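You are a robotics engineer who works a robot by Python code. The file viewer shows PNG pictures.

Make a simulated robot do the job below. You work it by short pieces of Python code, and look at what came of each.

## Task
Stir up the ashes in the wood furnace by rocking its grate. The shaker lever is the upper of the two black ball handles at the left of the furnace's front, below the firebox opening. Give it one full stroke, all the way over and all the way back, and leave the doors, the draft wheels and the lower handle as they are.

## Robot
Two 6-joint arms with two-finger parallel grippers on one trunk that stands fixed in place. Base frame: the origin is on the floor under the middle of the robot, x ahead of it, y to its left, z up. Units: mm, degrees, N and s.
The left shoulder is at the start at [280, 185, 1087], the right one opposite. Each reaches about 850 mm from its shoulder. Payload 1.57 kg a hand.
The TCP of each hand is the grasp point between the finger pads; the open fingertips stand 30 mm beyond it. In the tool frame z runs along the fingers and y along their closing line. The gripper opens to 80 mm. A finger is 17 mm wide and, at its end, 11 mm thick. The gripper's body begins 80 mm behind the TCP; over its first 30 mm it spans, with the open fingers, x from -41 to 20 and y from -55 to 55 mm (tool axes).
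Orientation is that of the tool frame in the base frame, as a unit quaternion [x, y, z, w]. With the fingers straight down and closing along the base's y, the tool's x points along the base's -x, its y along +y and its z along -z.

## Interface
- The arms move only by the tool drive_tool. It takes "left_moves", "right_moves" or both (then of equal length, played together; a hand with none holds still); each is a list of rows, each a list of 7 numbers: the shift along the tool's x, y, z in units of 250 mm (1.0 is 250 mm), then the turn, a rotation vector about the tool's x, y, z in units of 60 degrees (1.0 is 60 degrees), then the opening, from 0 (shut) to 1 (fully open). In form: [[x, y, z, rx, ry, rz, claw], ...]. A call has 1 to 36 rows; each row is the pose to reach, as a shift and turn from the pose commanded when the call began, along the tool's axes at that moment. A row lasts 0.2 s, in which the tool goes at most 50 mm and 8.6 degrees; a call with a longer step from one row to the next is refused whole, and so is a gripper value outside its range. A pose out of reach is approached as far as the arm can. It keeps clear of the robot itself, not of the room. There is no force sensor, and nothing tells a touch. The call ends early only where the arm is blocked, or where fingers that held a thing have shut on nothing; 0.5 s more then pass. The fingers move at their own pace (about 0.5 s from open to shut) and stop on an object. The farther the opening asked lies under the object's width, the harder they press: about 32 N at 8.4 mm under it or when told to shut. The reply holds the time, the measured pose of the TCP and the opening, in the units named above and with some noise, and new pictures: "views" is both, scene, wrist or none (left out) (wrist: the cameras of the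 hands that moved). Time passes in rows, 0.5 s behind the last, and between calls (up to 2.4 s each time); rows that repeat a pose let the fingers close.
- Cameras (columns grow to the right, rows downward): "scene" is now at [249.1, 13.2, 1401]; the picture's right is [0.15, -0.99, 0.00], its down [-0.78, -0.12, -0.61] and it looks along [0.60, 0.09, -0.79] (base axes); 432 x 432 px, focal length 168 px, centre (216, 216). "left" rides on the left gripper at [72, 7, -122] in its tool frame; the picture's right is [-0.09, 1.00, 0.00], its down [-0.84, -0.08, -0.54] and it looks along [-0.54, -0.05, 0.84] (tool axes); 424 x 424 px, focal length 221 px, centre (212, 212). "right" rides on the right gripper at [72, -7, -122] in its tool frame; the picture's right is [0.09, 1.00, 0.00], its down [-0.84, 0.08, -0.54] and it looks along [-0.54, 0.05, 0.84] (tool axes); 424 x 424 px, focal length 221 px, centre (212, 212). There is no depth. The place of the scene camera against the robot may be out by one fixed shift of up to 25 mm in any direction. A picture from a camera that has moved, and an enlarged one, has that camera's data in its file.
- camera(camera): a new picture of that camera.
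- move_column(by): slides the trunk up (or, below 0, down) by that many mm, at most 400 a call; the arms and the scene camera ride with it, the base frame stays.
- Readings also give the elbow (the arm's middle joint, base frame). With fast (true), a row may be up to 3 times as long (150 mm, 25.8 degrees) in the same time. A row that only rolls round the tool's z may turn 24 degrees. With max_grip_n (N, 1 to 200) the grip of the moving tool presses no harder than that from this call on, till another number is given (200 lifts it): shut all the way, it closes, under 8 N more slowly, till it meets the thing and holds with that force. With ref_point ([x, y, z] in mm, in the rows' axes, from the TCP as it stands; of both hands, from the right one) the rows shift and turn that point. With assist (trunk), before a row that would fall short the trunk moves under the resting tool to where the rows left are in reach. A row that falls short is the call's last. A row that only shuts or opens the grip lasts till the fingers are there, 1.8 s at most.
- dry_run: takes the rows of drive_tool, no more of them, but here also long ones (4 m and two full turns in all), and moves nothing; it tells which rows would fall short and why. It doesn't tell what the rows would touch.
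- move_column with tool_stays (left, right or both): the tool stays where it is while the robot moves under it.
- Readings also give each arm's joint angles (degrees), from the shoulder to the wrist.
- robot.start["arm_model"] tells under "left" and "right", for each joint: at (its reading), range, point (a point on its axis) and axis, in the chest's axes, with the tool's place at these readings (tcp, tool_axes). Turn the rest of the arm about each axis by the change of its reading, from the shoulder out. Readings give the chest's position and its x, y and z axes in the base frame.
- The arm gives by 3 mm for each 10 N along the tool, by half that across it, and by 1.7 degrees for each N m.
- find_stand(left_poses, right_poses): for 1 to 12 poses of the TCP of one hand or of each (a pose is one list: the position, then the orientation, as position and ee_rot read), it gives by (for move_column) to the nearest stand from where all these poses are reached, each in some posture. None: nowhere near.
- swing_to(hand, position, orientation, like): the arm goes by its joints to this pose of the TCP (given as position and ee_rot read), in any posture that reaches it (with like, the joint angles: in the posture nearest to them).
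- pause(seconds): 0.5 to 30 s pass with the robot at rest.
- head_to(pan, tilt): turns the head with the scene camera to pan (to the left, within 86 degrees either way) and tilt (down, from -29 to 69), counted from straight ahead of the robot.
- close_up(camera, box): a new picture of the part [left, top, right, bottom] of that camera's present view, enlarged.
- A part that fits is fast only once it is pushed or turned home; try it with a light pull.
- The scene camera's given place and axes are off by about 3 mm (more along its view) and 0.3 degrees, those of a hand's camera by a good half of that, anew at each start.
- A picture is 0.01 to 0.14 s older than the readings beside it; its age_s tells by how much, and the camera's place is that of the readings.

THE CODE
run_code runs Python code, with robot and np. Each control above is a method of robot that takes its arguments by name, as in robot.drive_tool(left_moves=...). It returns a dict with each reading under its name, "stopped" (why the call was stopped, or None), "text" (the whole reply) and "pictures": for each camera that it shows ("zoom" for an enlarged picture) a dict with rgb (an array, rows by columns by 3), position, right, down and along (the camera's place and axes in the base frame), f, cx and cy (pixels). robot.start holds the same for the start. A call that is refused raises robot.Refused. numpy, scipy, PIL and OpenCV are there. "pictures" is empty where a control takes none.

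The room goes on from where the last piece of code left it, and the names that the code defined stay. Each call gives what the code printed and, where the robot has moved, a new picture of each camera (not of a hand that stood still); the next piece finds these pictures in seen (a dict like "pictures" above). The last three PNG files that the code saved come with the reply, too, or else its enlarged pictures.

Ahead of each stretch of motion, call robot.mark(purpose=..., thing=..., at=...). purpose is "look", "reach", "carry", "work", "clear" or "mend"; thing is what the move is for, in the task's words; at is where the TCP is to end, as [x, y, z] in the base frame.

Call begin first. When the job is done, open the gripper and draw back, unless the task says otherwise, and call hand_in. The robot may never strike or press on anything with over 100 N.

Request:
begin()

```text
The code runs in /workdir/runs/start0.
time_s: 0.0
left_position: [525.8, 308.8, 656.2]
left_ee_rot: [0.001, 1.0, 0.0, 0.0]
left_gripper_width: 80.1
left_joint angles: [26.5, 69.0, 0.0, 126.7, 0.2, -15.7, -26.7]
left_elbow: [564.5, 329.0, 1173.1]
right_position: [532.3, -215.7, 724.6]
right_ee_rot: [0.0, 1.0, -0.001, -0.001]
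right_gripper_width: 79.9
right_joint angles: [6.9, 56.2, 0.0, 138.6, 0.0, -14.9, -6.9]
right_elbow: [572.2, -220.0, 1239.1]
trunk travel left (down, up): [-682.0, 308.0]
chest position: [280.8, 0.6, 1087.3]
chest axes: [[1.0, 0.0, -0.0001], [0.0, 1.0, 0.0], [0.0001, 0.0, 1.0]]
head pan, tilt: [8.4, 52.5]
at 0 s; pictures: scene, right, left
```

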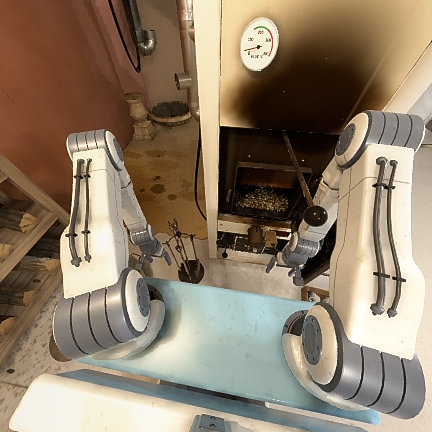

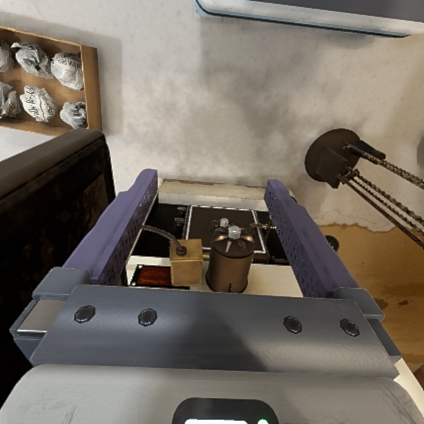

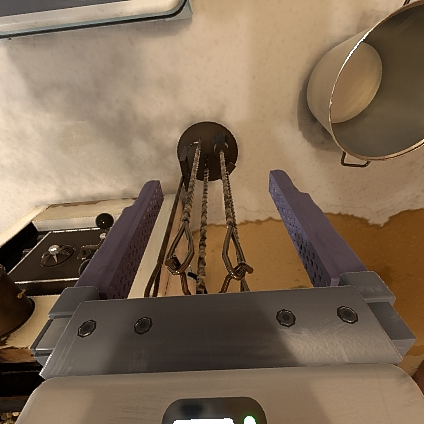

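```python
import pprint
s=robot.start
print(s.keys())
pprint.pprint(s['arm_model'])
for k,p in s['pictures'].items():
    print(k,{a:b for a,b in p.items() if a!='rgb'})
z1=robot.close_up(camera='scene',box=[190,150,350,310])
z2=robot.close_up(camera='scene',box=[200,205,280,285])
z3=robot.close_up(camera='left',box=[0,170,180,350])
```

```text
dict_keys(['stopped', 'text', 'time_s', 'left_position', 'left_ee_rot', 'left_gripper_width', 'left_joint angles', 'left_elbow', 'right_position', 'right_ee_rot', 'right_gripper_width', 'right_joint angles', 'right_elbow', 'trunk travel left (down, up)', 'chest position', 'chest axes', 'head pan, tilt', 'pictures', 'arm_model'])
{'left': {'at': [26.54, 68.98, 0.0, 126.71, 0.17, -15.66, -26.72],
          'axis': [[-0.0001, 0.0, 1.0],
                   [-0.4468, 0.8947, 0.0],
                   [0.0, 0.0, 0.0],
                   [-0.4468, 0.8947, 0.0],
                   [0.2419, 0.1208, 0.9628],
                   [-0.4493, 0.8934, 0.0008],
                   [0.0007, -0.0005, 1.0]],
          'point': [[-0.1, 185.0, -99.9],
                    [-0.1, 185.0, 0.1],
                    [82.2, 226.1, 35.5],
                    [285.7, 327.7, 84.9],
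                    [293.7, 331.7, -14.5],
                    [245.8, 307.8, -205.3],
                    [245.8, 307.8, -275.3]],
          'range': [[-112.0, 112.0],
                    [-18.0, 155.0],
                    [0.0, 0.0],
                    [2.0, 147.0],
                    [-164.0, 164.0],
                    [-115.0, 115.0],
                    [-172.0, 172.0]],
          'slides': [False, False, False, False, False, False, False],
          'tcp': [245.6, 307.9, -430.3],
          'tool_axes': [[-1.0, 0.0003, 0.0007],
                        [0.0003, 1.0, 0.0005],
                        [-0.0007, 0.0005, -1.0]]},
 'right': {'at': [6.94, 56.24, 0.0, 138.6, -0.02, -14.85, -6.91],
           'axis': [[0.0001, 0.0, -1.0],
                    [0.1208, 0.9927, 0.0],
                    [0.0, 0.0, 0.0],
                    [0.1208, 0.9927, 0.0],
                    [-0.2542, 0.031, -0.9666],
                    [0.1204, 0.9927, 0.0001],
                    [0.0002, 0.0001, -1.0]],
           'point': [[-0.1, -185.0, -99.9],
                     [-0.1, -185.0, 0.1],
                     [81.3, -194.9, 54.9],
                     [290.7, -220.4, 153.2],
                     [301.0, -221.7, 54.0],
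                     [250.6, -215.5, -137.5],
                     [250.7, -215.5, -207.5]],
           'range': [[-112.0, 112.0],
                     [-18.0, 155.0],
                     [0.0, 0.0],
                     [2.0, 147.0],
                     [-164.0, 164.0],
                     [-115.0, 115.0],
                     [-172.0, 172.0]],
           'slides': [False, False, False, False, False, False, False],
           'tcp': [250.7, -215.5, -362.5],
           'tool_axes': [[-1.0, 0.0001, -0.0002],
                         [0.0001, 1.0, 0.0001],
                         [0.0002, 0.0001, -1.0]]}}
scene {'position': array([ 249.1,   13.2, 1401. ]), 'right': array([ 0.1468, -0.9892,  0.    ]), 'down': array([-0.7843, -0.1164, -0.6093]), 'along': array([ 0.6027,  0.0895, -0.7929]), 'f': 168.4, 'cx': 216.0, 'cy': 216.0, 'age_s': 0.112}
right {'position': array([ 457.5, -221.9,  846.7]), 'right': array([-9.310e-02,  9.957e-01,  2.000e-04]), 'down': array([0.8363, 0.0781, 0.5426]), 'along': array([ 0.5402,  0.0507, -0.84  ]), 'f': 221.4, 'cx': 212.0, 'cy': 212.0, 'age_s': 0.119}
left {'position': array([454.9, 313.5, 778.1]), 'right': array([0.0919, 0.9957, 0.0012]), 'down': array([ 0.8362, -0.0779,  0.5428]), 'along': array([ 0.5407, -0.0489, -0.8398]), 'f': 221.4, 'cx': 212.0, 'cy': 212.0, 'age_s': 0.118}
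at 0 s; pictures: 002_zoom.png, 003_zoom.png, 004_zoom.png
```

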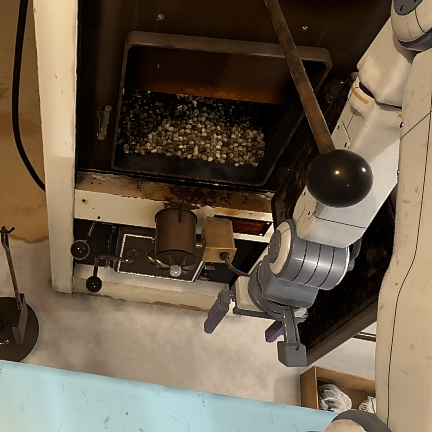

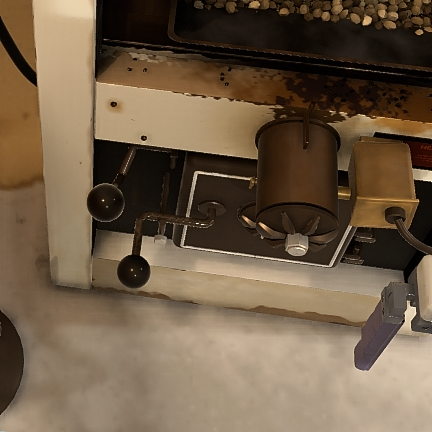

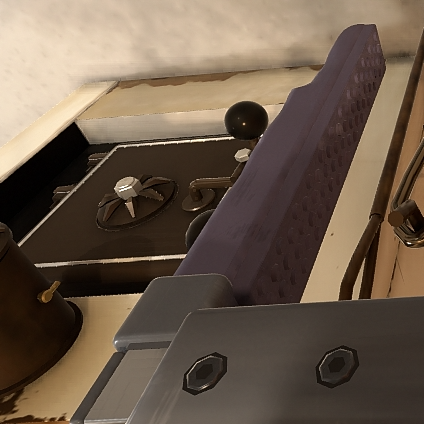

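```python
z4=robot.close_up(camera='scene',box=[208,222,248,262])
z5=robot.close_up(camera='right',box=[220,170,360,310])
z6=robot.close_up(camera='left',box=[60,200,130,290])
for z in (z4,z5,z6):
    p=z['pictures']['zoom'];print({a:b for a,b in p.items() if a!='rgb'},p['rgb'].shape)
```

```text
{'position': array([ 249.1,   13.2, 1401. ]), 'right': array([ 0.1468, -0.9892,  0.    ]), 'down': array([-0.7843, -0.1164, -0.6093]), 'along': array([ 0.6027,  0.0895, -0.7929]), 'f': 1818.3, 'cx': 86.4, 'cy': -64.8, 'age_s': 0.112} (432, 432, 3)
{'position': array([ 457.5, -221.9,  846.7]), 'right': array([-9.310e-02,  9.957e-01,  2.000e-04]), 'down': array([0.8363, 0.0781, 0.5426]), 'along': array([ 0.5402,  0.0507, -0.84  ]), 'f': 670.4, 'cx': -24.2, 'cy': 127.2, 'age_s': 0.119} (424, 424, 3)
{'position': array([454.9, 313.5, 778.1]), 'right': array([0.0919, 0.9957, 0.0012]), 'down': array([ 0.8362, -0.0779,  0.5428]), 'along': array([ 0.5407, -0.0489, -0.8398]), 'f': 1042.9, 'cx': 763.2, 'cy': 56.5, 'age_s': 0.118} (424, 424, 3)
at 0 s; pictures: 005_zoom.png, 006_zoom.png, 007_zoom.png
```

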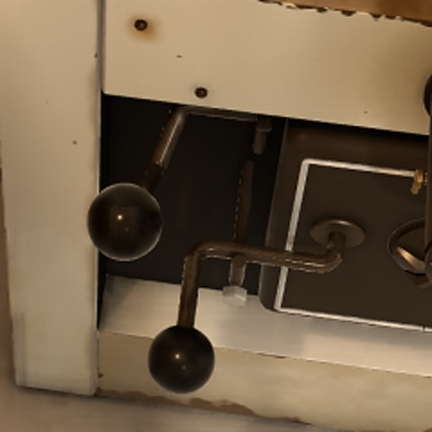

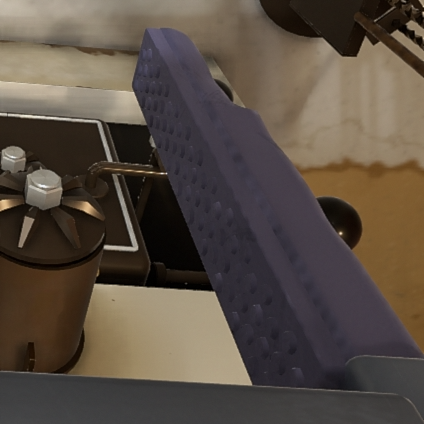

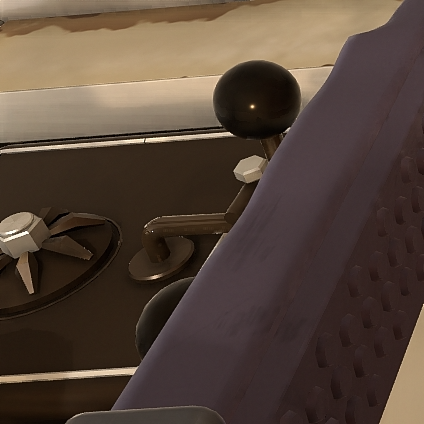

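```python
def ray(p,u,v):
    d=p['along']+p['right']*(u-p['cx'])/p['f']+p['down']*(v-p['cy'])/p['f']
    return np.array(p['position'],float),d/np.linalg.norm(d)
def tri(*rs):
    A=np.zeros((3,3));b=np.zeros(3)
    for o,d in rs:
        M=np.eye(3)-np.outer(d,d);A+=M;b+=M@o
    x=np.linalg.solve(A,b)
    return x.round(1),[round(float(np.linalg.norm(np.cross(x-o,d))),1) for o,d in rs]
def proj(p,x):
    v=np.array(x,float)-p['position'];z=v@p['along']
    return np.array([p['cx']+p['f']*(v@p['right'])/z,p['cy']+p['f']*(v@p['down'])/z])
Z=lambda z:z['pictures']['zoom']
P4,P5,P6=Z(z4),Z(z5),Z(z6)
print('lower',tri(ray(P4,181.5,358.5),ray(P6,257,99.5)))
print('upper',tri(ray(P4,125,222),ray(P5,334,224)))
print('upper',tri(ray(P4,125,222),ray(P5,334,224),ray(P6,195,335)))
print('lower hub',tri(ray(P4,337,234),ray(P6,161,258),ray(P5,93,186)))
print('nut',tri(ray(P4,235,294),ray(P6,250,169)))
print('upper wheel nut',tri(ray(Z(z2),296,246),ray(P5,44,183)))
for nm,x,r in (('lower',tri(ray(P4,181.5,358.5),ray(P6,257,99.5))[0],33),('upper',tri(ray(P4,125,222),ray(P5,334,224))[0],37.5)):
    print(nm,2*r/P4['f']*((x-P4['position'])@P4['along']))
```

```text
lower (array([737.6,  25.9, 338.6]), [2.1, 2.1])
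upper (array([750.7,  64.8, 479.1]), [1.5, 1.5])
upper (array([746.9,  61.7, 488.2]), [4.0, 3.1, 3.9])
lower hub (array([842.5, -69.2, 335. ]), [4.7, 2.7, 3.2])
nut (array([792.2,  -3.2, 325.6]), [1.4, 1.4])
upper wheel nut (array([ 724. , -149.6,  489.7]), [2.8, 2.8])
lower 41.30426715063522
upper 42.810882280151795
at 0 s; pictures: none, as the robot has not moved
```

```python
from PIL import Image
import cv2
def mosaic(cam,box,n,name,gamma=1.0):
    l,t,r,b=box;w=(r-l)/n;h=(b-t)/n
    rows=[];P0=None
    for i in range(n):
        row=[]
        for j in range(n):
            p=robot.close_up(camera=cam,box=[l+j*w,t+i*h,l+(j+1)*w,t+(i+1)*h])['pictures']['zoom']
            if P0 is None:P0=dict(p)
            row.append(p['rgb'])
        rows.append(np.hstack(row))
    im=np.vstack(rows);P0['rgb']=im
    Image.fromarray((255*(im/255.)**gamma).astype(np.uint8)).save(name)
    return P0
S0=mosaic('scene',[0,0,432,432],3,'s0.png',0.75)
L0=mosaic('left',[0,0,424,424],2,'l0.png',0.75)
R0=mosaic('right',[0,0,424,424],2,'r0.png',0.75)
```

```text
at 0 s; pictures: s0.png, l0.png, r0.png
```

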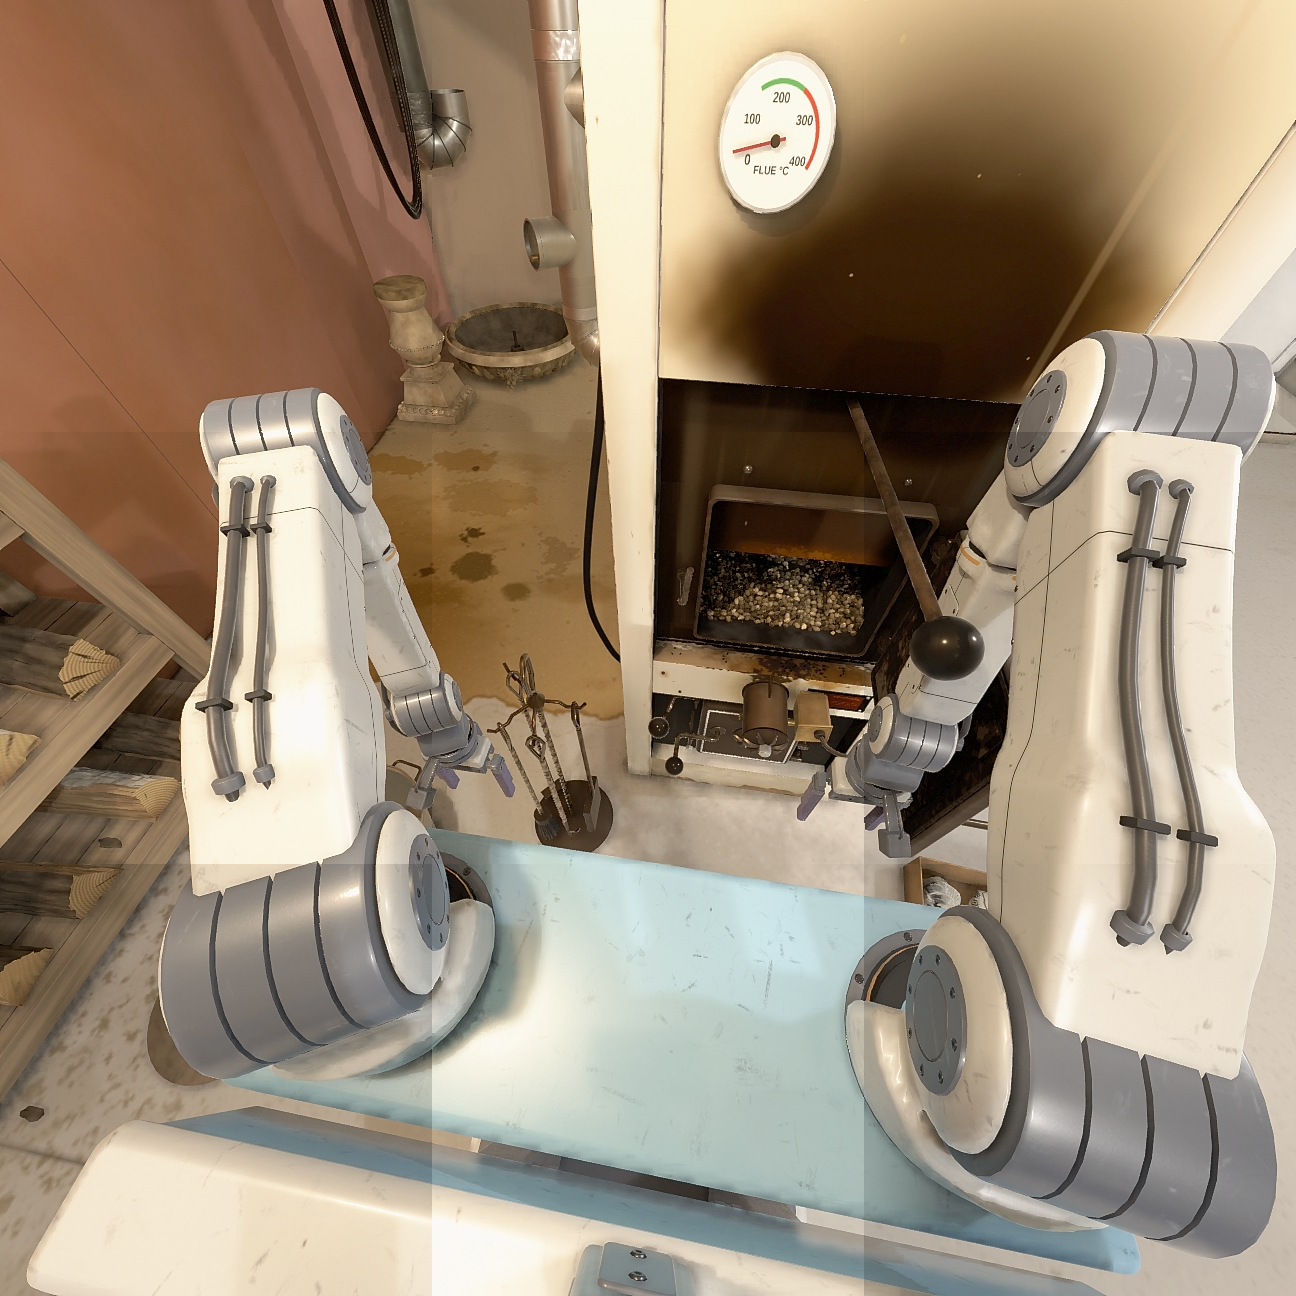

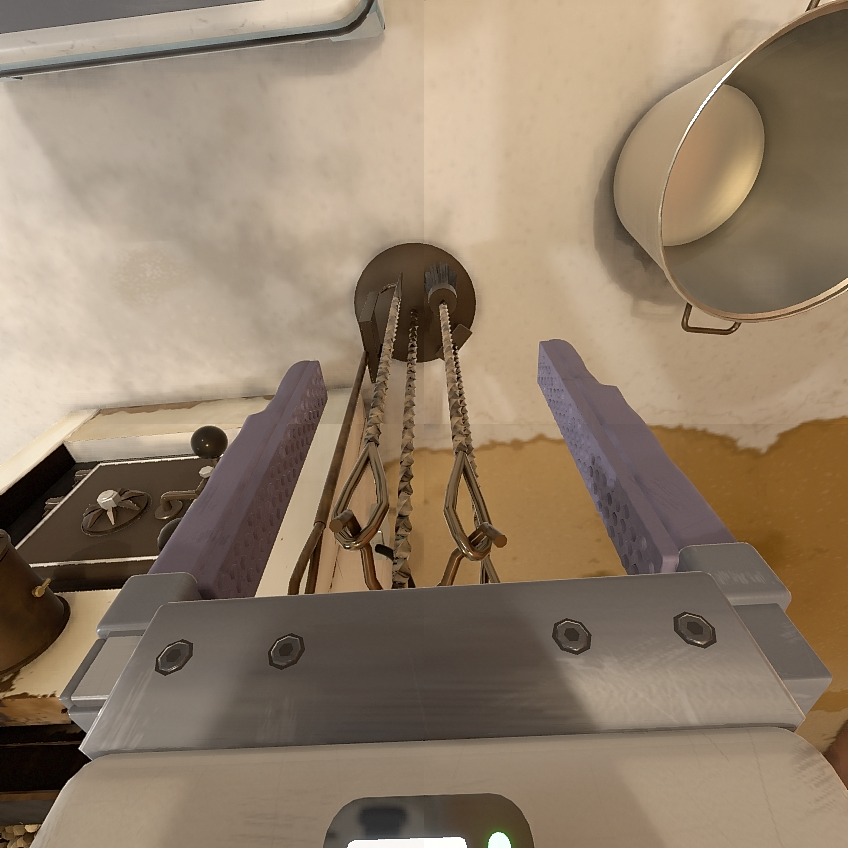

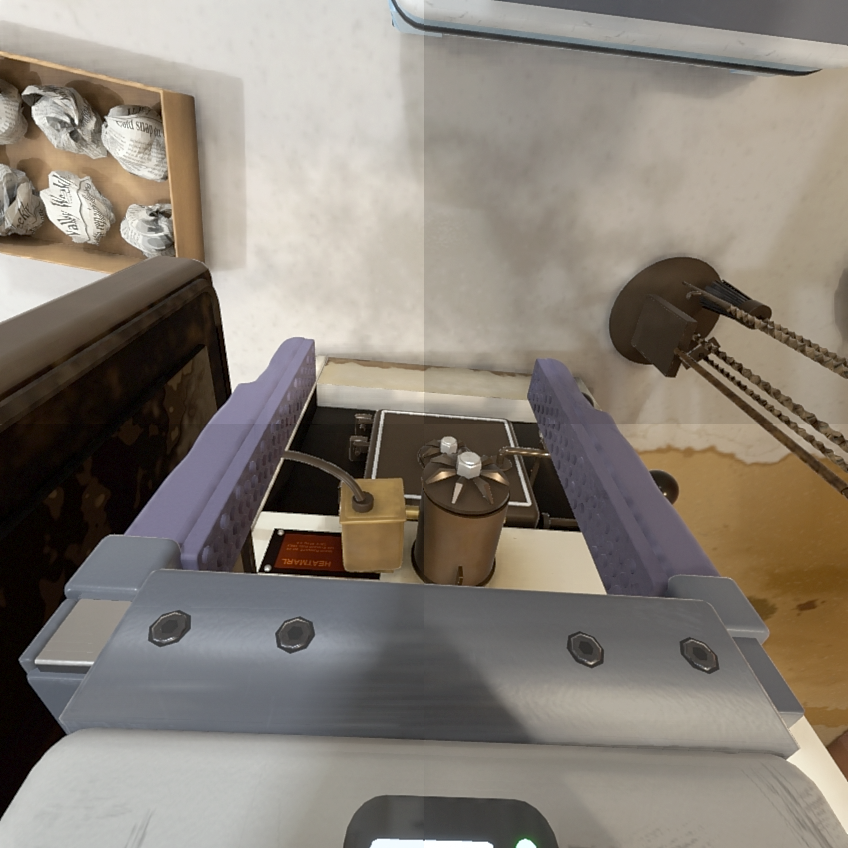

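```python
def zoom(cam,box,name,gamma=0.55,scale=2):
    p=dict(robot.close_up(camera=cam,box=box)['pictures']['zoom'])
    im=cv2.resize(p['rgb'],None,fx=scale,fy=scale,interpolation=cv2.INTER_CUBIC)
    p['rgb']=im;p['f']*=scale;p['cx']*=scale;p['cy']*=scale
    Image.fromarray((255*(im/255.)**gamma).astype(np.uint8)).save(name)
    return p
A=zoom('right',[250,225,310,285],'a.png')
B=zoom('scene',[210,222,246,258],'b.png')
C=zoom('scene',[160,210,240,290],'c.png',0.7)
```

```text
at 0 s; pictures: a.png, b.png, c.png
```

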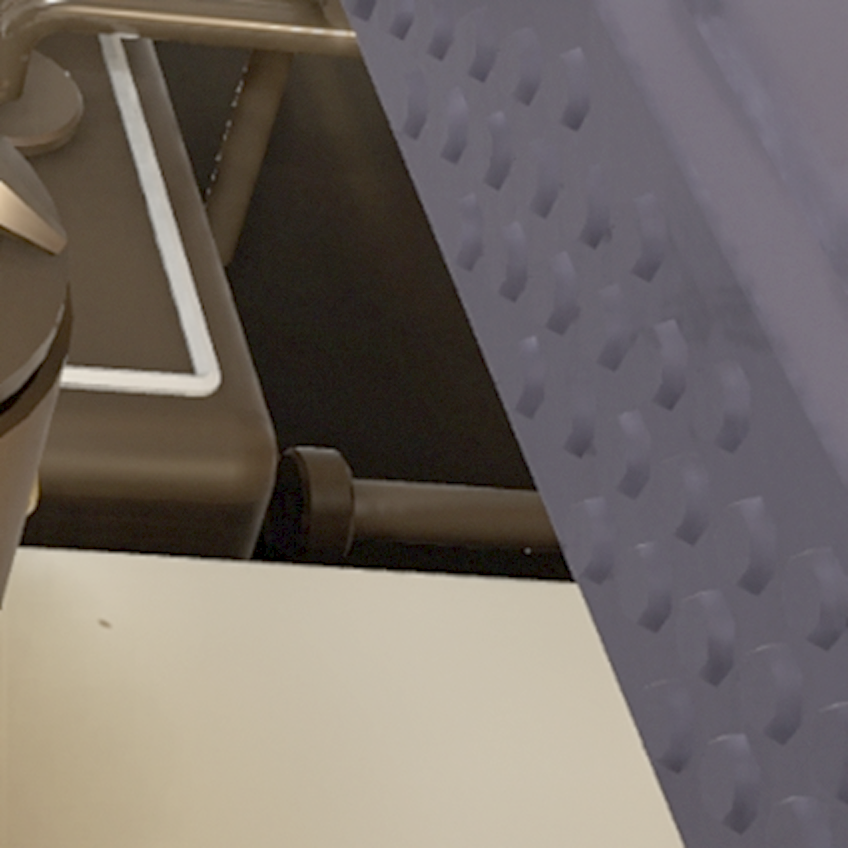

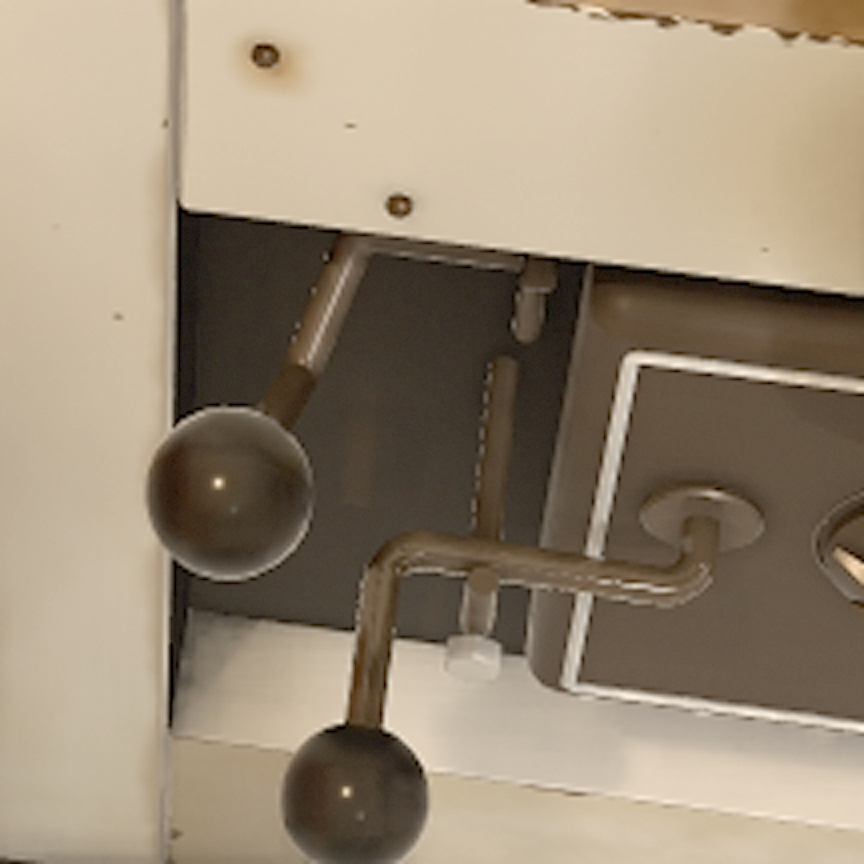

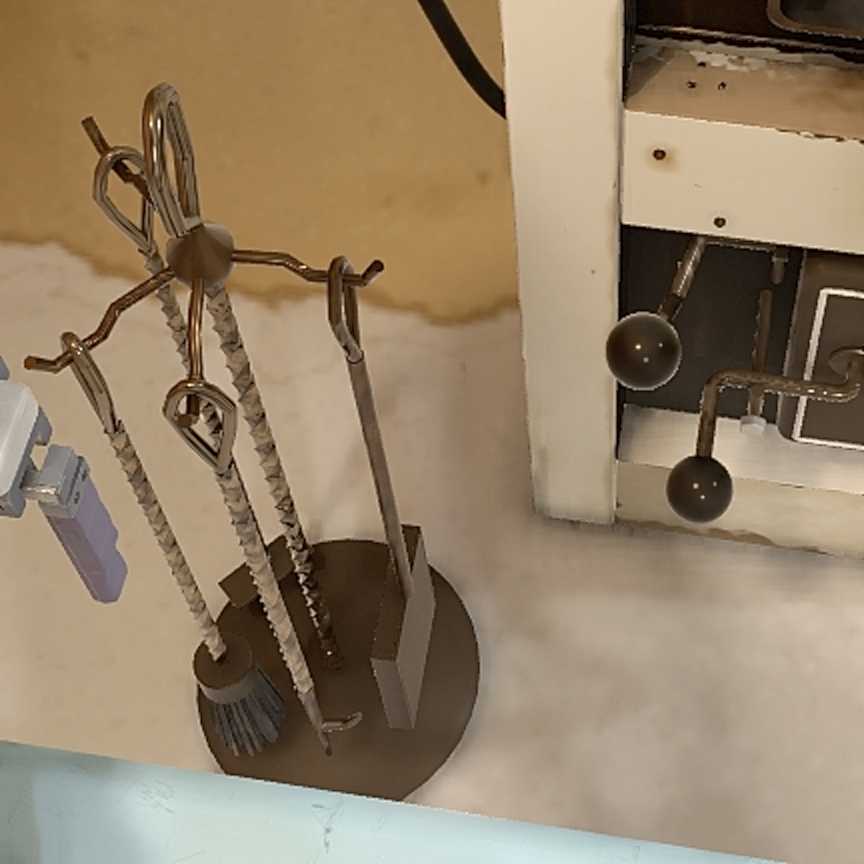

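```python
def onplane(r,ax,val):
    o,d=r;return (o+d*(val-o[ax])/d[ax]).round(1)
print('collar',tri(ray(B,540,270),ray(A,322,505)))
c=tri(ray(B,540,270),ray(A,322,505))[0]
print('bend',onplane(ray(B,355,243),2,c[2]))
print('rod in A',onplane(ray(A,540,520),2,c[2]))
print('door trim corner',tri(ray(B,630,358),ray(A,210,385)))
print('door trim corner low',tri(ray(B,570,686),ray(R0,506,420)))
print('door trim corner low R',tri(ray(Z(z2),331,266),ray(R0,383,411),ray(L0,99,464)))
print('ball',tri(ray(B,230,493),ray(P5,334,224)))
# fire tools
print('stand base',onplane(ray(L0,415,302),2,10),onplane(ray(C,338,672),2,10),onplane(ray(R0,668,312),2,10))
print('hook near',tri(ray(C,187,420),ray(L0,336,524)))
print('hook left',tri(ray(C,28,362),ray(L0,502,541)))
o=onplane(ray(C,338,672),2,10)
print('top',tri(ray(C,160,85),(o,np.array([0,0,1.]))))
print('knob',tri(ray(C,200,255),(o,np.array([0,0,1.]))))
h=tri(ray(C,187,420),ray(L0,336,524))[0][2]
print('hook right',onplane(ray(C,380,265),2,h),'far',onplane(ray(C,88,120),2,h))
print('furnace post foot',onplane(ray(C,535,514),2,0),onplane(ray(C,612,524),2,0), onplane(ray(Z(z2),360,325),2,0))
print('long lever ball', [onplane(ray(S0,947,647),2,z) for z in (1100,1150,1200,1250)])
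print('door corner', tri(ray(S0,908,852),ray(R0,205,262)))
```

```text
collar (array([878.4, -11.9, 406.5]), [5.1, 5.1])
bend [874.4  44.4 406.5]
rod in A [884.5  30.1 406.5]
door trim corner (array([854.4, -39.4, 402.4]), [4.0, 4.0])
door trim corner low (array([855.7, -38.8, 188.7]), [2.9, 2.9])
door trim corner low R (array([ 846.9, -251. ,  208.6]), [5.1, 3.7, 2.3])
ball (array([750.7,  64.7, 479.1]), [1.5, 1.5])
stand base [694.3 276.5  10. ] [694.8 286.5  10. ] [694.9 274.5  10. ]
hook near (array([598.6, 260.4, 633.6]), [0.4, 0.4])
hook left (array([611.9, 337.4, 640.4]), [3.3, 3.3])
top (array([696.9, 282.9, 756.3]), [4.1, 4.1])
knob (array([695.1, 285.9, 617.4]), [0.6, 0.6])
hook right [693.7 190.8 633.6] far [757.1 360.4 633.6]
furnace post foot [848.  159.8   0. ] [848.7  96.3   0. ] [ 851.9 -336.3    0. ]
long lever ball [array([ 511.9, -175.3, 1100. ]), array([ 468.2, -144. , 1150. ]), array([ 424.6, -112.7, 1200. ]), array([ 380.9,  -81.4, 1250. ])]
door corner (array([ 519.2, -330.5,  621.4]), [6.0, 6.0])
at 0 s; pictures: none, as the robot has not moved
```

```python
D=zoom('scene',[260,120,380,240],'d.png',0.6)
E=zoom('scene',[260,180,380,300],'e.png',0.6)
print([onplane(ray(S0,853,403),0,x) for x in (800,849,895)])
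print('panel lower edge', onplane(ray(B,360,229),0,849), 'top', onplane(ray(C,700,120),0,849))
```

```text
[array([ 800. , -121.8, 1138.2]), array([ 849. , -133.8, 1114.9]), array([ 895. , -145.1, 1092.9])]
panel lower edge [849.   42.  454.4] top [849.   48.1 571.2]
at 0 s; pictures: d.png, e.png
```

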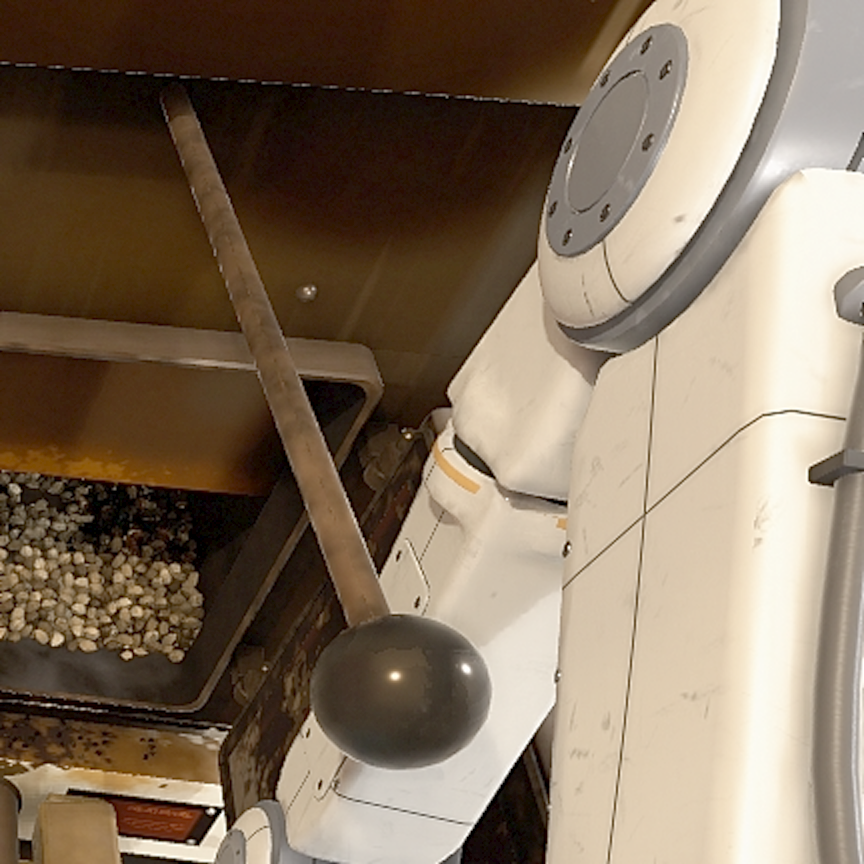

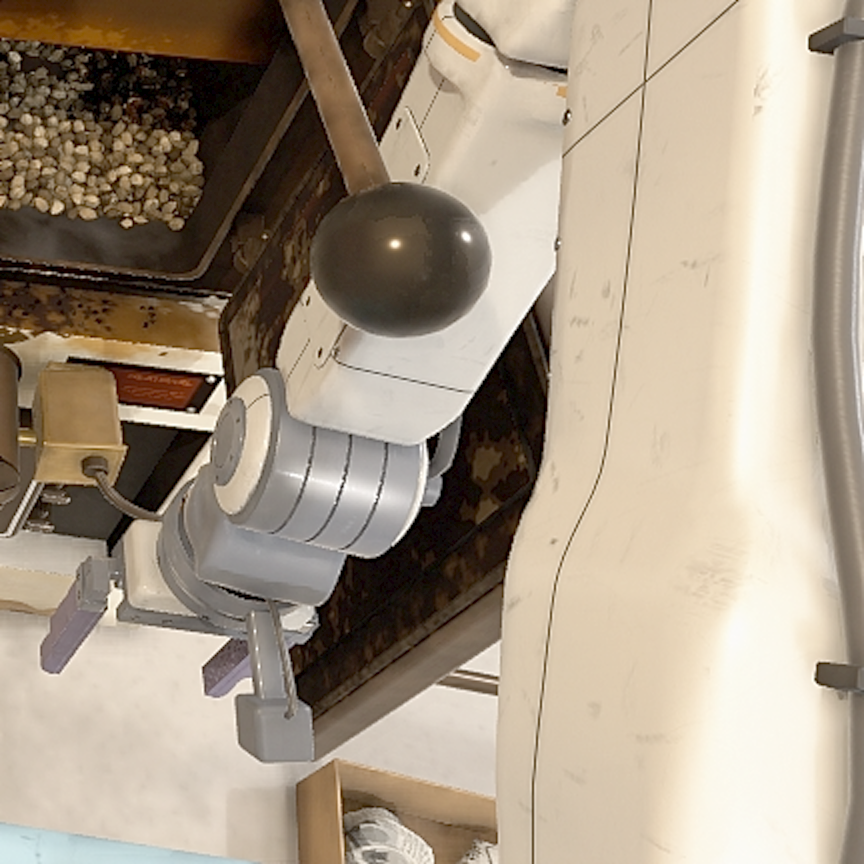

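```python
F=zoom('scene',[215,215,285,285],'f.png',0.6)
G=zoom('right',[160,170,290,300],'g.png',0.6)
H=zoom('left',[0,190,130,320],'h.png',0.6)
```

```text
at 0 s; pictures: f.png, g.png, h.png
```

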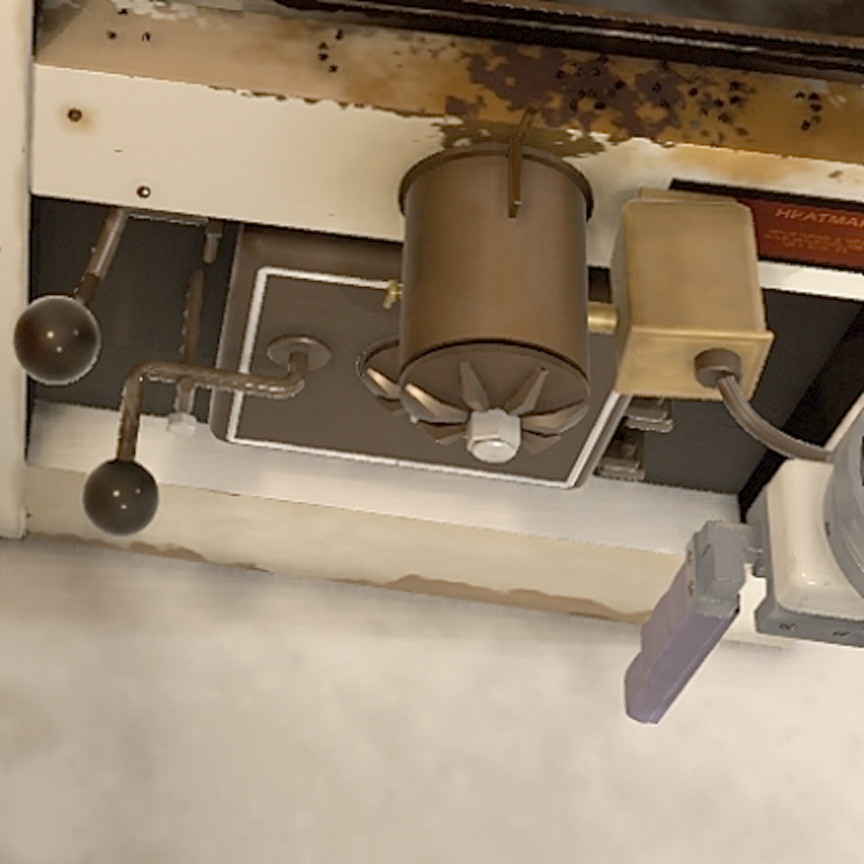

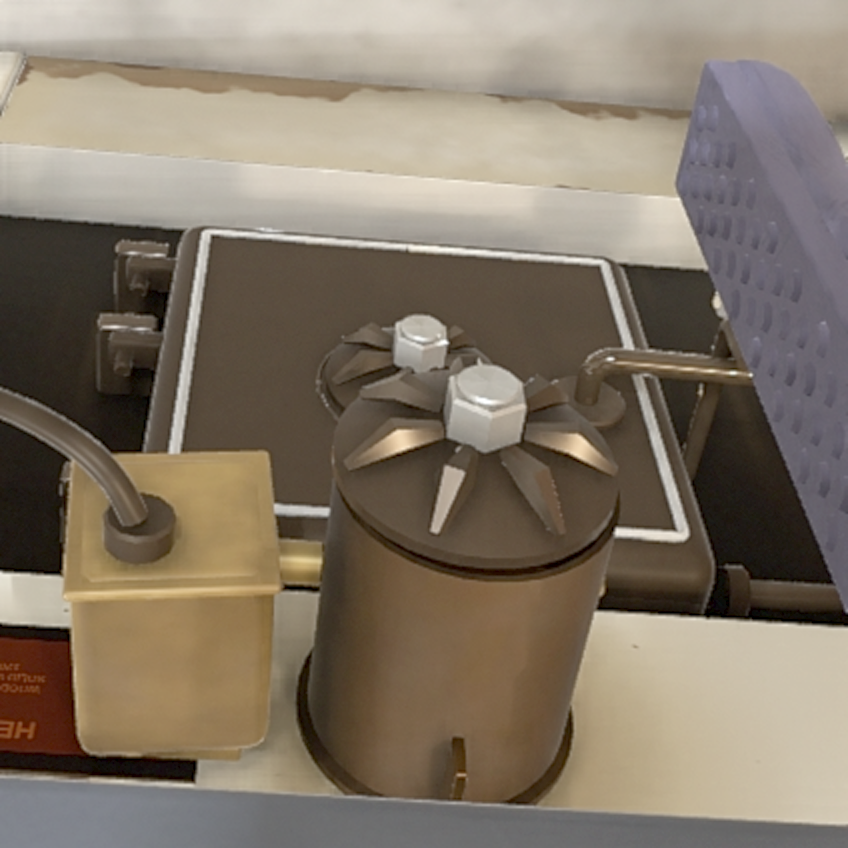

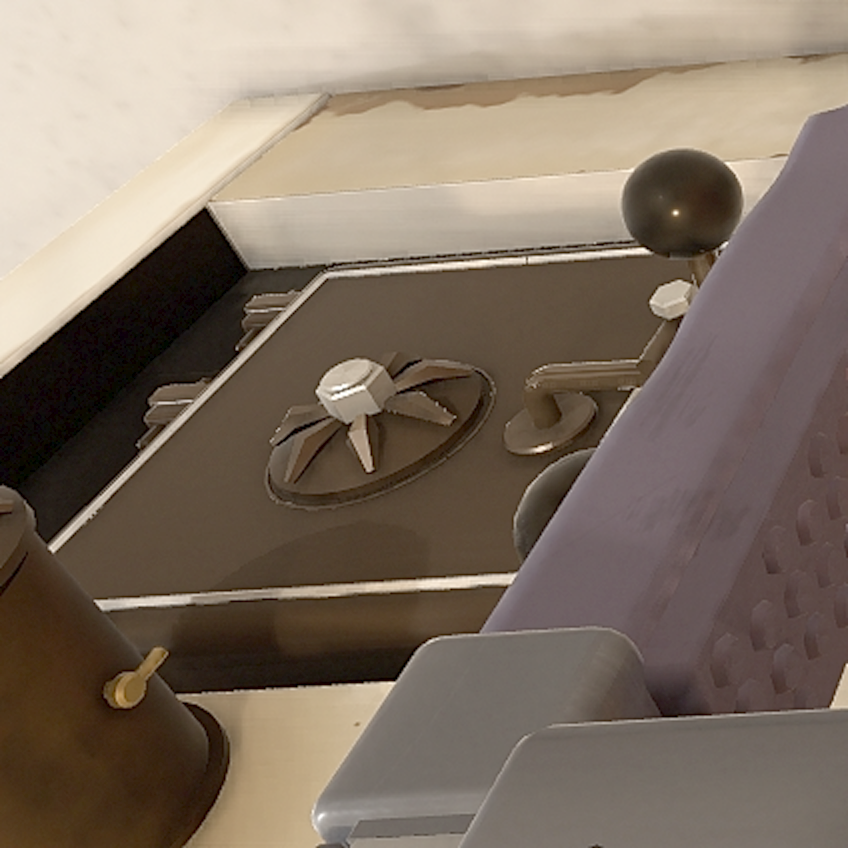

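```python
from scipy.optimize import least_squares
obs={
'speck':[('s',B,765,249),('h',G,636,647),('h',H,357,723)],
'trimLR':[('s',F,572,485),('h',G,206,232),('h',H,326,274)],
'hub':[('s',B,702,519),('h',G,588,400),('h',H,550,421)],
'wheelnut':[('h',G,421,326),('h',H,348,372)],
'lowball':[('s',F,121,497),('h',H,682,203)],
'trimUL':[('s',B,630,358),('h',G,684,537)],
'trimLL':[('s',B,570,686),('h',G,604,262)],
'nut':[('s',F,492,449),('h',G,489,383)],
'collar':[('s',B,540,268),('h',A,322,505)],
'bolt':[('s',B,472,665),('h',H,671,296)],
'hooknear':[('s',C,187,420),('h',L0,336,524)],
'hookleft':[('s',C,28,362),('h',L0,502,541)],
'base':[('s',C,338,672),('h',L0,415,302),('h',R0,668,312)],
'ball':[('s',B,230,493),('h',P5,334,224)],
}
def solve(sh):
    res=[];pts={}
    for k,l in obs.items():
        rs=[]
        for t,p,u,v in l:
            o,d=ray(p,u,v)
            rs.append((o+(sh if t=='s' else 0),d))
        Aa=sum(np.eye(3)-np.outer(d,d) for o,d in rs);b=sum((np.eye(3)-np.outer(d,d))@o for o,d in rs)
        x=np.linalg.solve(Aa,b);pts[k]=(x.round(1),[round(float(np.linalg.norm(np.cross(x-o,d))),1) for o,d in rs])
        for o,d in rs:res+=list(np.cross(x-o,d))
    return np.array(res+list(sh*0.05)),pts
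r=least_squares(lambda s:solve(s)[0],np.zeros(3));SH=r.x;print(SH)
pprint.pprint(solve(SH)[1])
def sray(p,u,v):
    o,d=ray(p,u,v);return o+SH,d
print('finger tip',onplane(sray(F,643,708),2,695),'expect 532,-170')
print('finger tip',onplane(sray(C,108,585),2,626),'expect 526,263')
```

```text
[ 6.06345516 -7.64533962 -2.20238862]
{'ball': (array([746.9,  57.3, 488.8]), [1.8, 1.8]),
 'base': (array([697.2, 277.2,   7.4]), [3.9, 2.2, 1.7]),
 'bolt': (array([798.8, -10.8, 314.7]), [1.3, 1.3]),
 'collar': (array([874.2, -17.3, 415.5]), [1.3, 1.3]),
 'hookleft': (array([625. , 337.3, 626.6]), [0.8, 0.8]),
 'hooknear': (array([609.3, 256. , 622.3]), [0.1, 0.1]),
 'hub': (array([846.3, -73.1, 331.8]), [0.6, 0.8, 1.2]),
 'lowball': (array([746.5,  18. , 326.6]), [1.1, 1.1]),
 'nut': (array([ 714. , -153.1,  502.2]), [0.5, 0.5]),
 'speck': (array([853.2, -74.3, 471.3]), [0.7, 0.3, 0.8]),
 'trimLL': (array([850.1, -44.9, 204.1]), [0.1, 0.1]),
 'trimLR': (array([ 851.1, -254.7,  204.7]), [1.2, 0.2, 1.3]),
 'trimUL': (array([849.2, -44.6, 412.9]), [0.5, 0.5]),
 'wheelnut': (array([ 818.5, -151.7,  324.3]), [1.1, 1.1])}
finger tip [ 526.8 -170.7  695. ] expect 532,-170
finger tip [525.4 266.4 626. ] expect 526,263
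at 0 s; pictures: none, as the robot has not moved
```

```python
robot.mark(purpose='look',thing='long rod and open door beside the right arm',at=[526,309,656])
r=robot.head_to(pan=-25,tilt=55)
print(r['text'])
S1=mosaic('scene',[0,0,432,432],3,'s1.png',0.7)
print({a:b for a,b in S1.items() if a!='rgb'})
```

```text
time_s: 1.4
left_position: [525.8, 308.8, 656.2]
left_ee_rot: [0.001, 1.0, 0.0, 0.0]
left_gripper_width: 80.1
left_joint angles: [26.5, 69.0, 0.0, 126.7, 0.2, -15.7, -26.7]
left_elbow: [564.5, 329.0, 1173.1]
right_position: [532.3, -215.7, 724.6]
right_ee_rot: [0.0, 1.0, -0.001, -0.001]
right_gripper_width: 79.9
right_joint angles: [6.9, 56.2, 0.0, 138.6, 0.0, -14.9, -6.9]
right_elbow: [572.2, -220.0, 1239.1]
trunk travel left (down, up): [-682.0, 308.0]
chest position: [280.8, 0.6, 1087.3]
chest axes: [[1.0, 0.0, -0.0001], [0.0, 1.0, 0.0], [0.0001, 0.0, 1.0]]
head pan, tilt: [-24.9, 55.1]
{'position': array([ 238.5,  -36.3, 1397. ]), 'right': array([-4.21e-01, -9.07e-01,  1.00e-04]), 'down': array([-0.7438,  0.3452, -0.5724]), 'along': array([ 0.5191, -0.241 , -0.82  ]), 'f': 505.1, 'cx': 648.0, 'cy': 648.0, 'age_s': 0.132}
at 1 s; pictures: scene, s1.png
```

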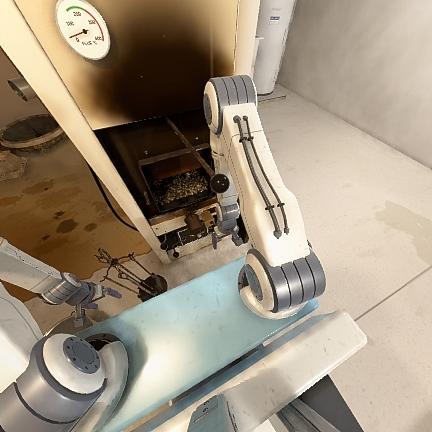

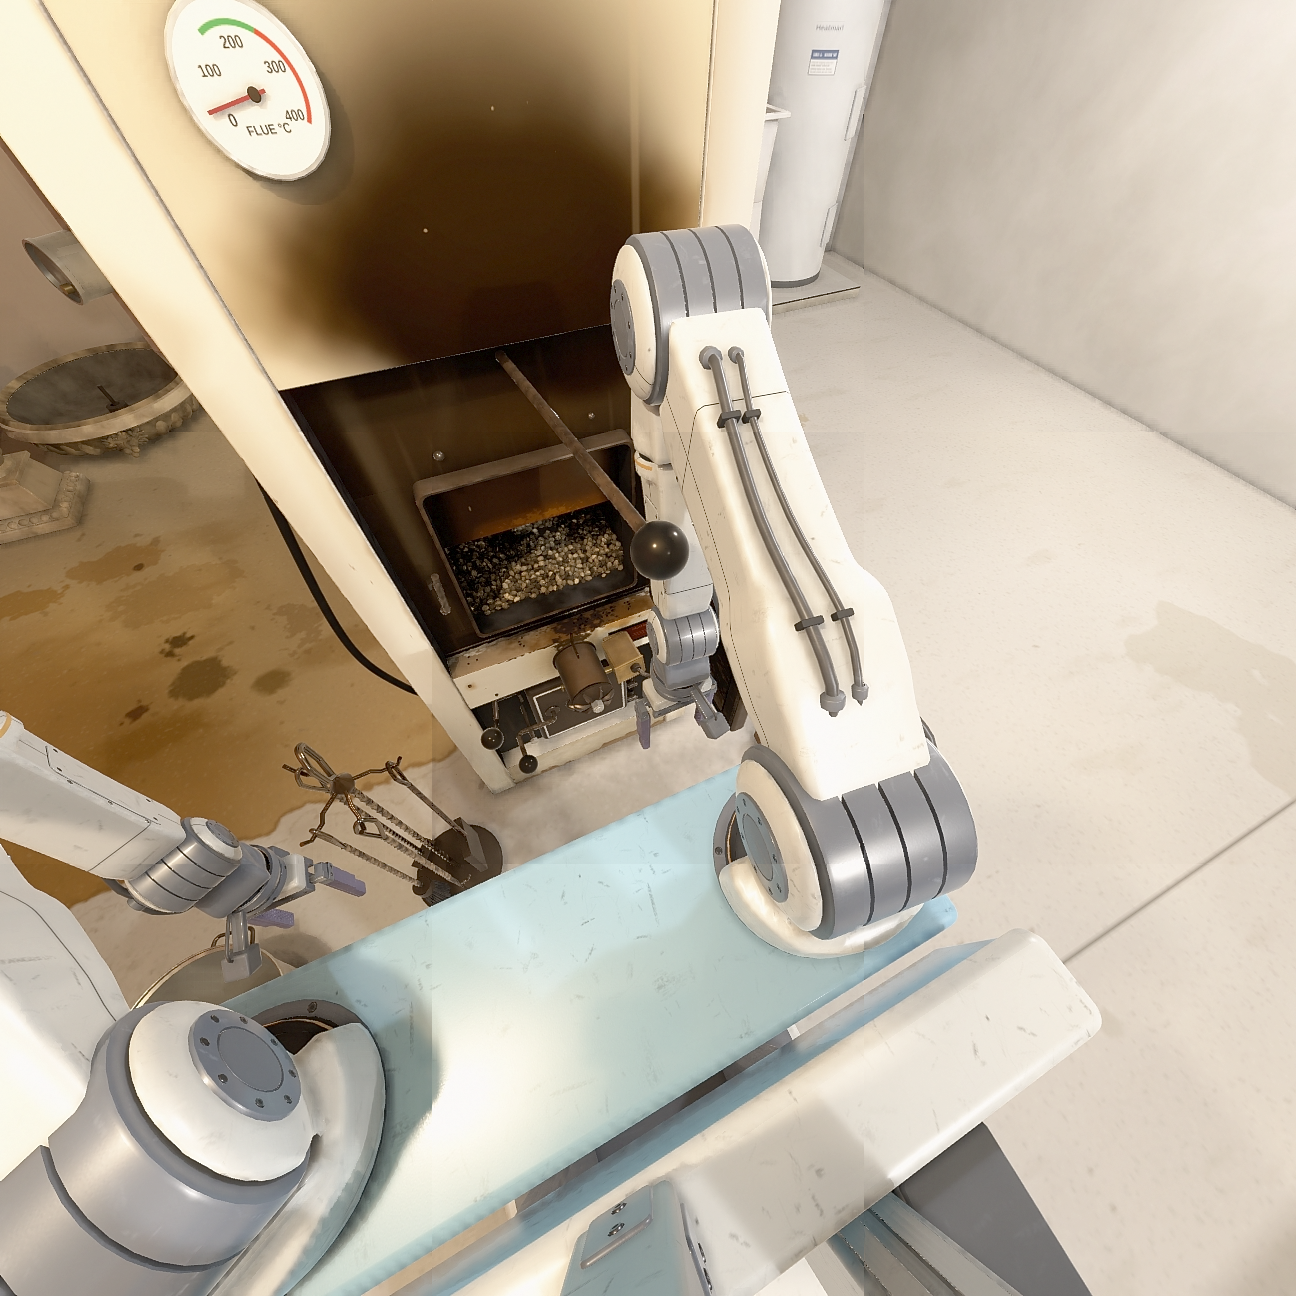

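```python
print('long ball',tri(sray(D,400,691),sray(S1,660,550)))
print('root',tri(sray(D,175,95),sray(S1,501,356)))
print('elbow cap centre',tri(sray(D,612,140),sray(S1,623,327)))
print('upper arm corner',tri(sray(S0,1113,433),sray(S1,672,321)))
print('upper arm lower corner',tri(sray(D,600,360),sray(S1,662,403)))
print('orange',tri(sray(D,452,470),sray(S1,646,466)))
print('wrist cap',tri(sray(E,228,440),sray(S1,654,636)))
print('shoulder cap',tri(sray(S0,935,1020),sray(S1,760,843)))
I=zoom('scene',[180,90,290,200],'i.png',0.7)
J=zoom('scene',[180,170,270,260],'j.png',0.6)
K=zoom('scene',[150,220,195,265],'k.png',0.55)
```

```text
long ball (array([ 512.1, -178.9, 1104. ]), [0.4, 0.4])
root (array([ 910.7, -153.7, 1090.5]), [0.2, 0.2])
elbow cap centre (array([ 583.6, -183. , 1241.4]), [0.6, 0.6])
upper arm corner (array([ 527. , -190.1, 1264.4]), [0.9, 0.9])
upper arm lower corner (array([ 566.3, -204.5, 1191.3]), [2.2, 2.2])
orange (array([ 600.9, -207.4, 1117.7]), [0.1, 0.1])
wrist cap (array([ 551.6, -194.2,  926.6]), [1.5, 1.5])
shoulder cap (array([ 283.6, -133.8, 1090.2]), [1.6, 1.6])
at 1 s; pictures: i.png, j.png, k.png
```

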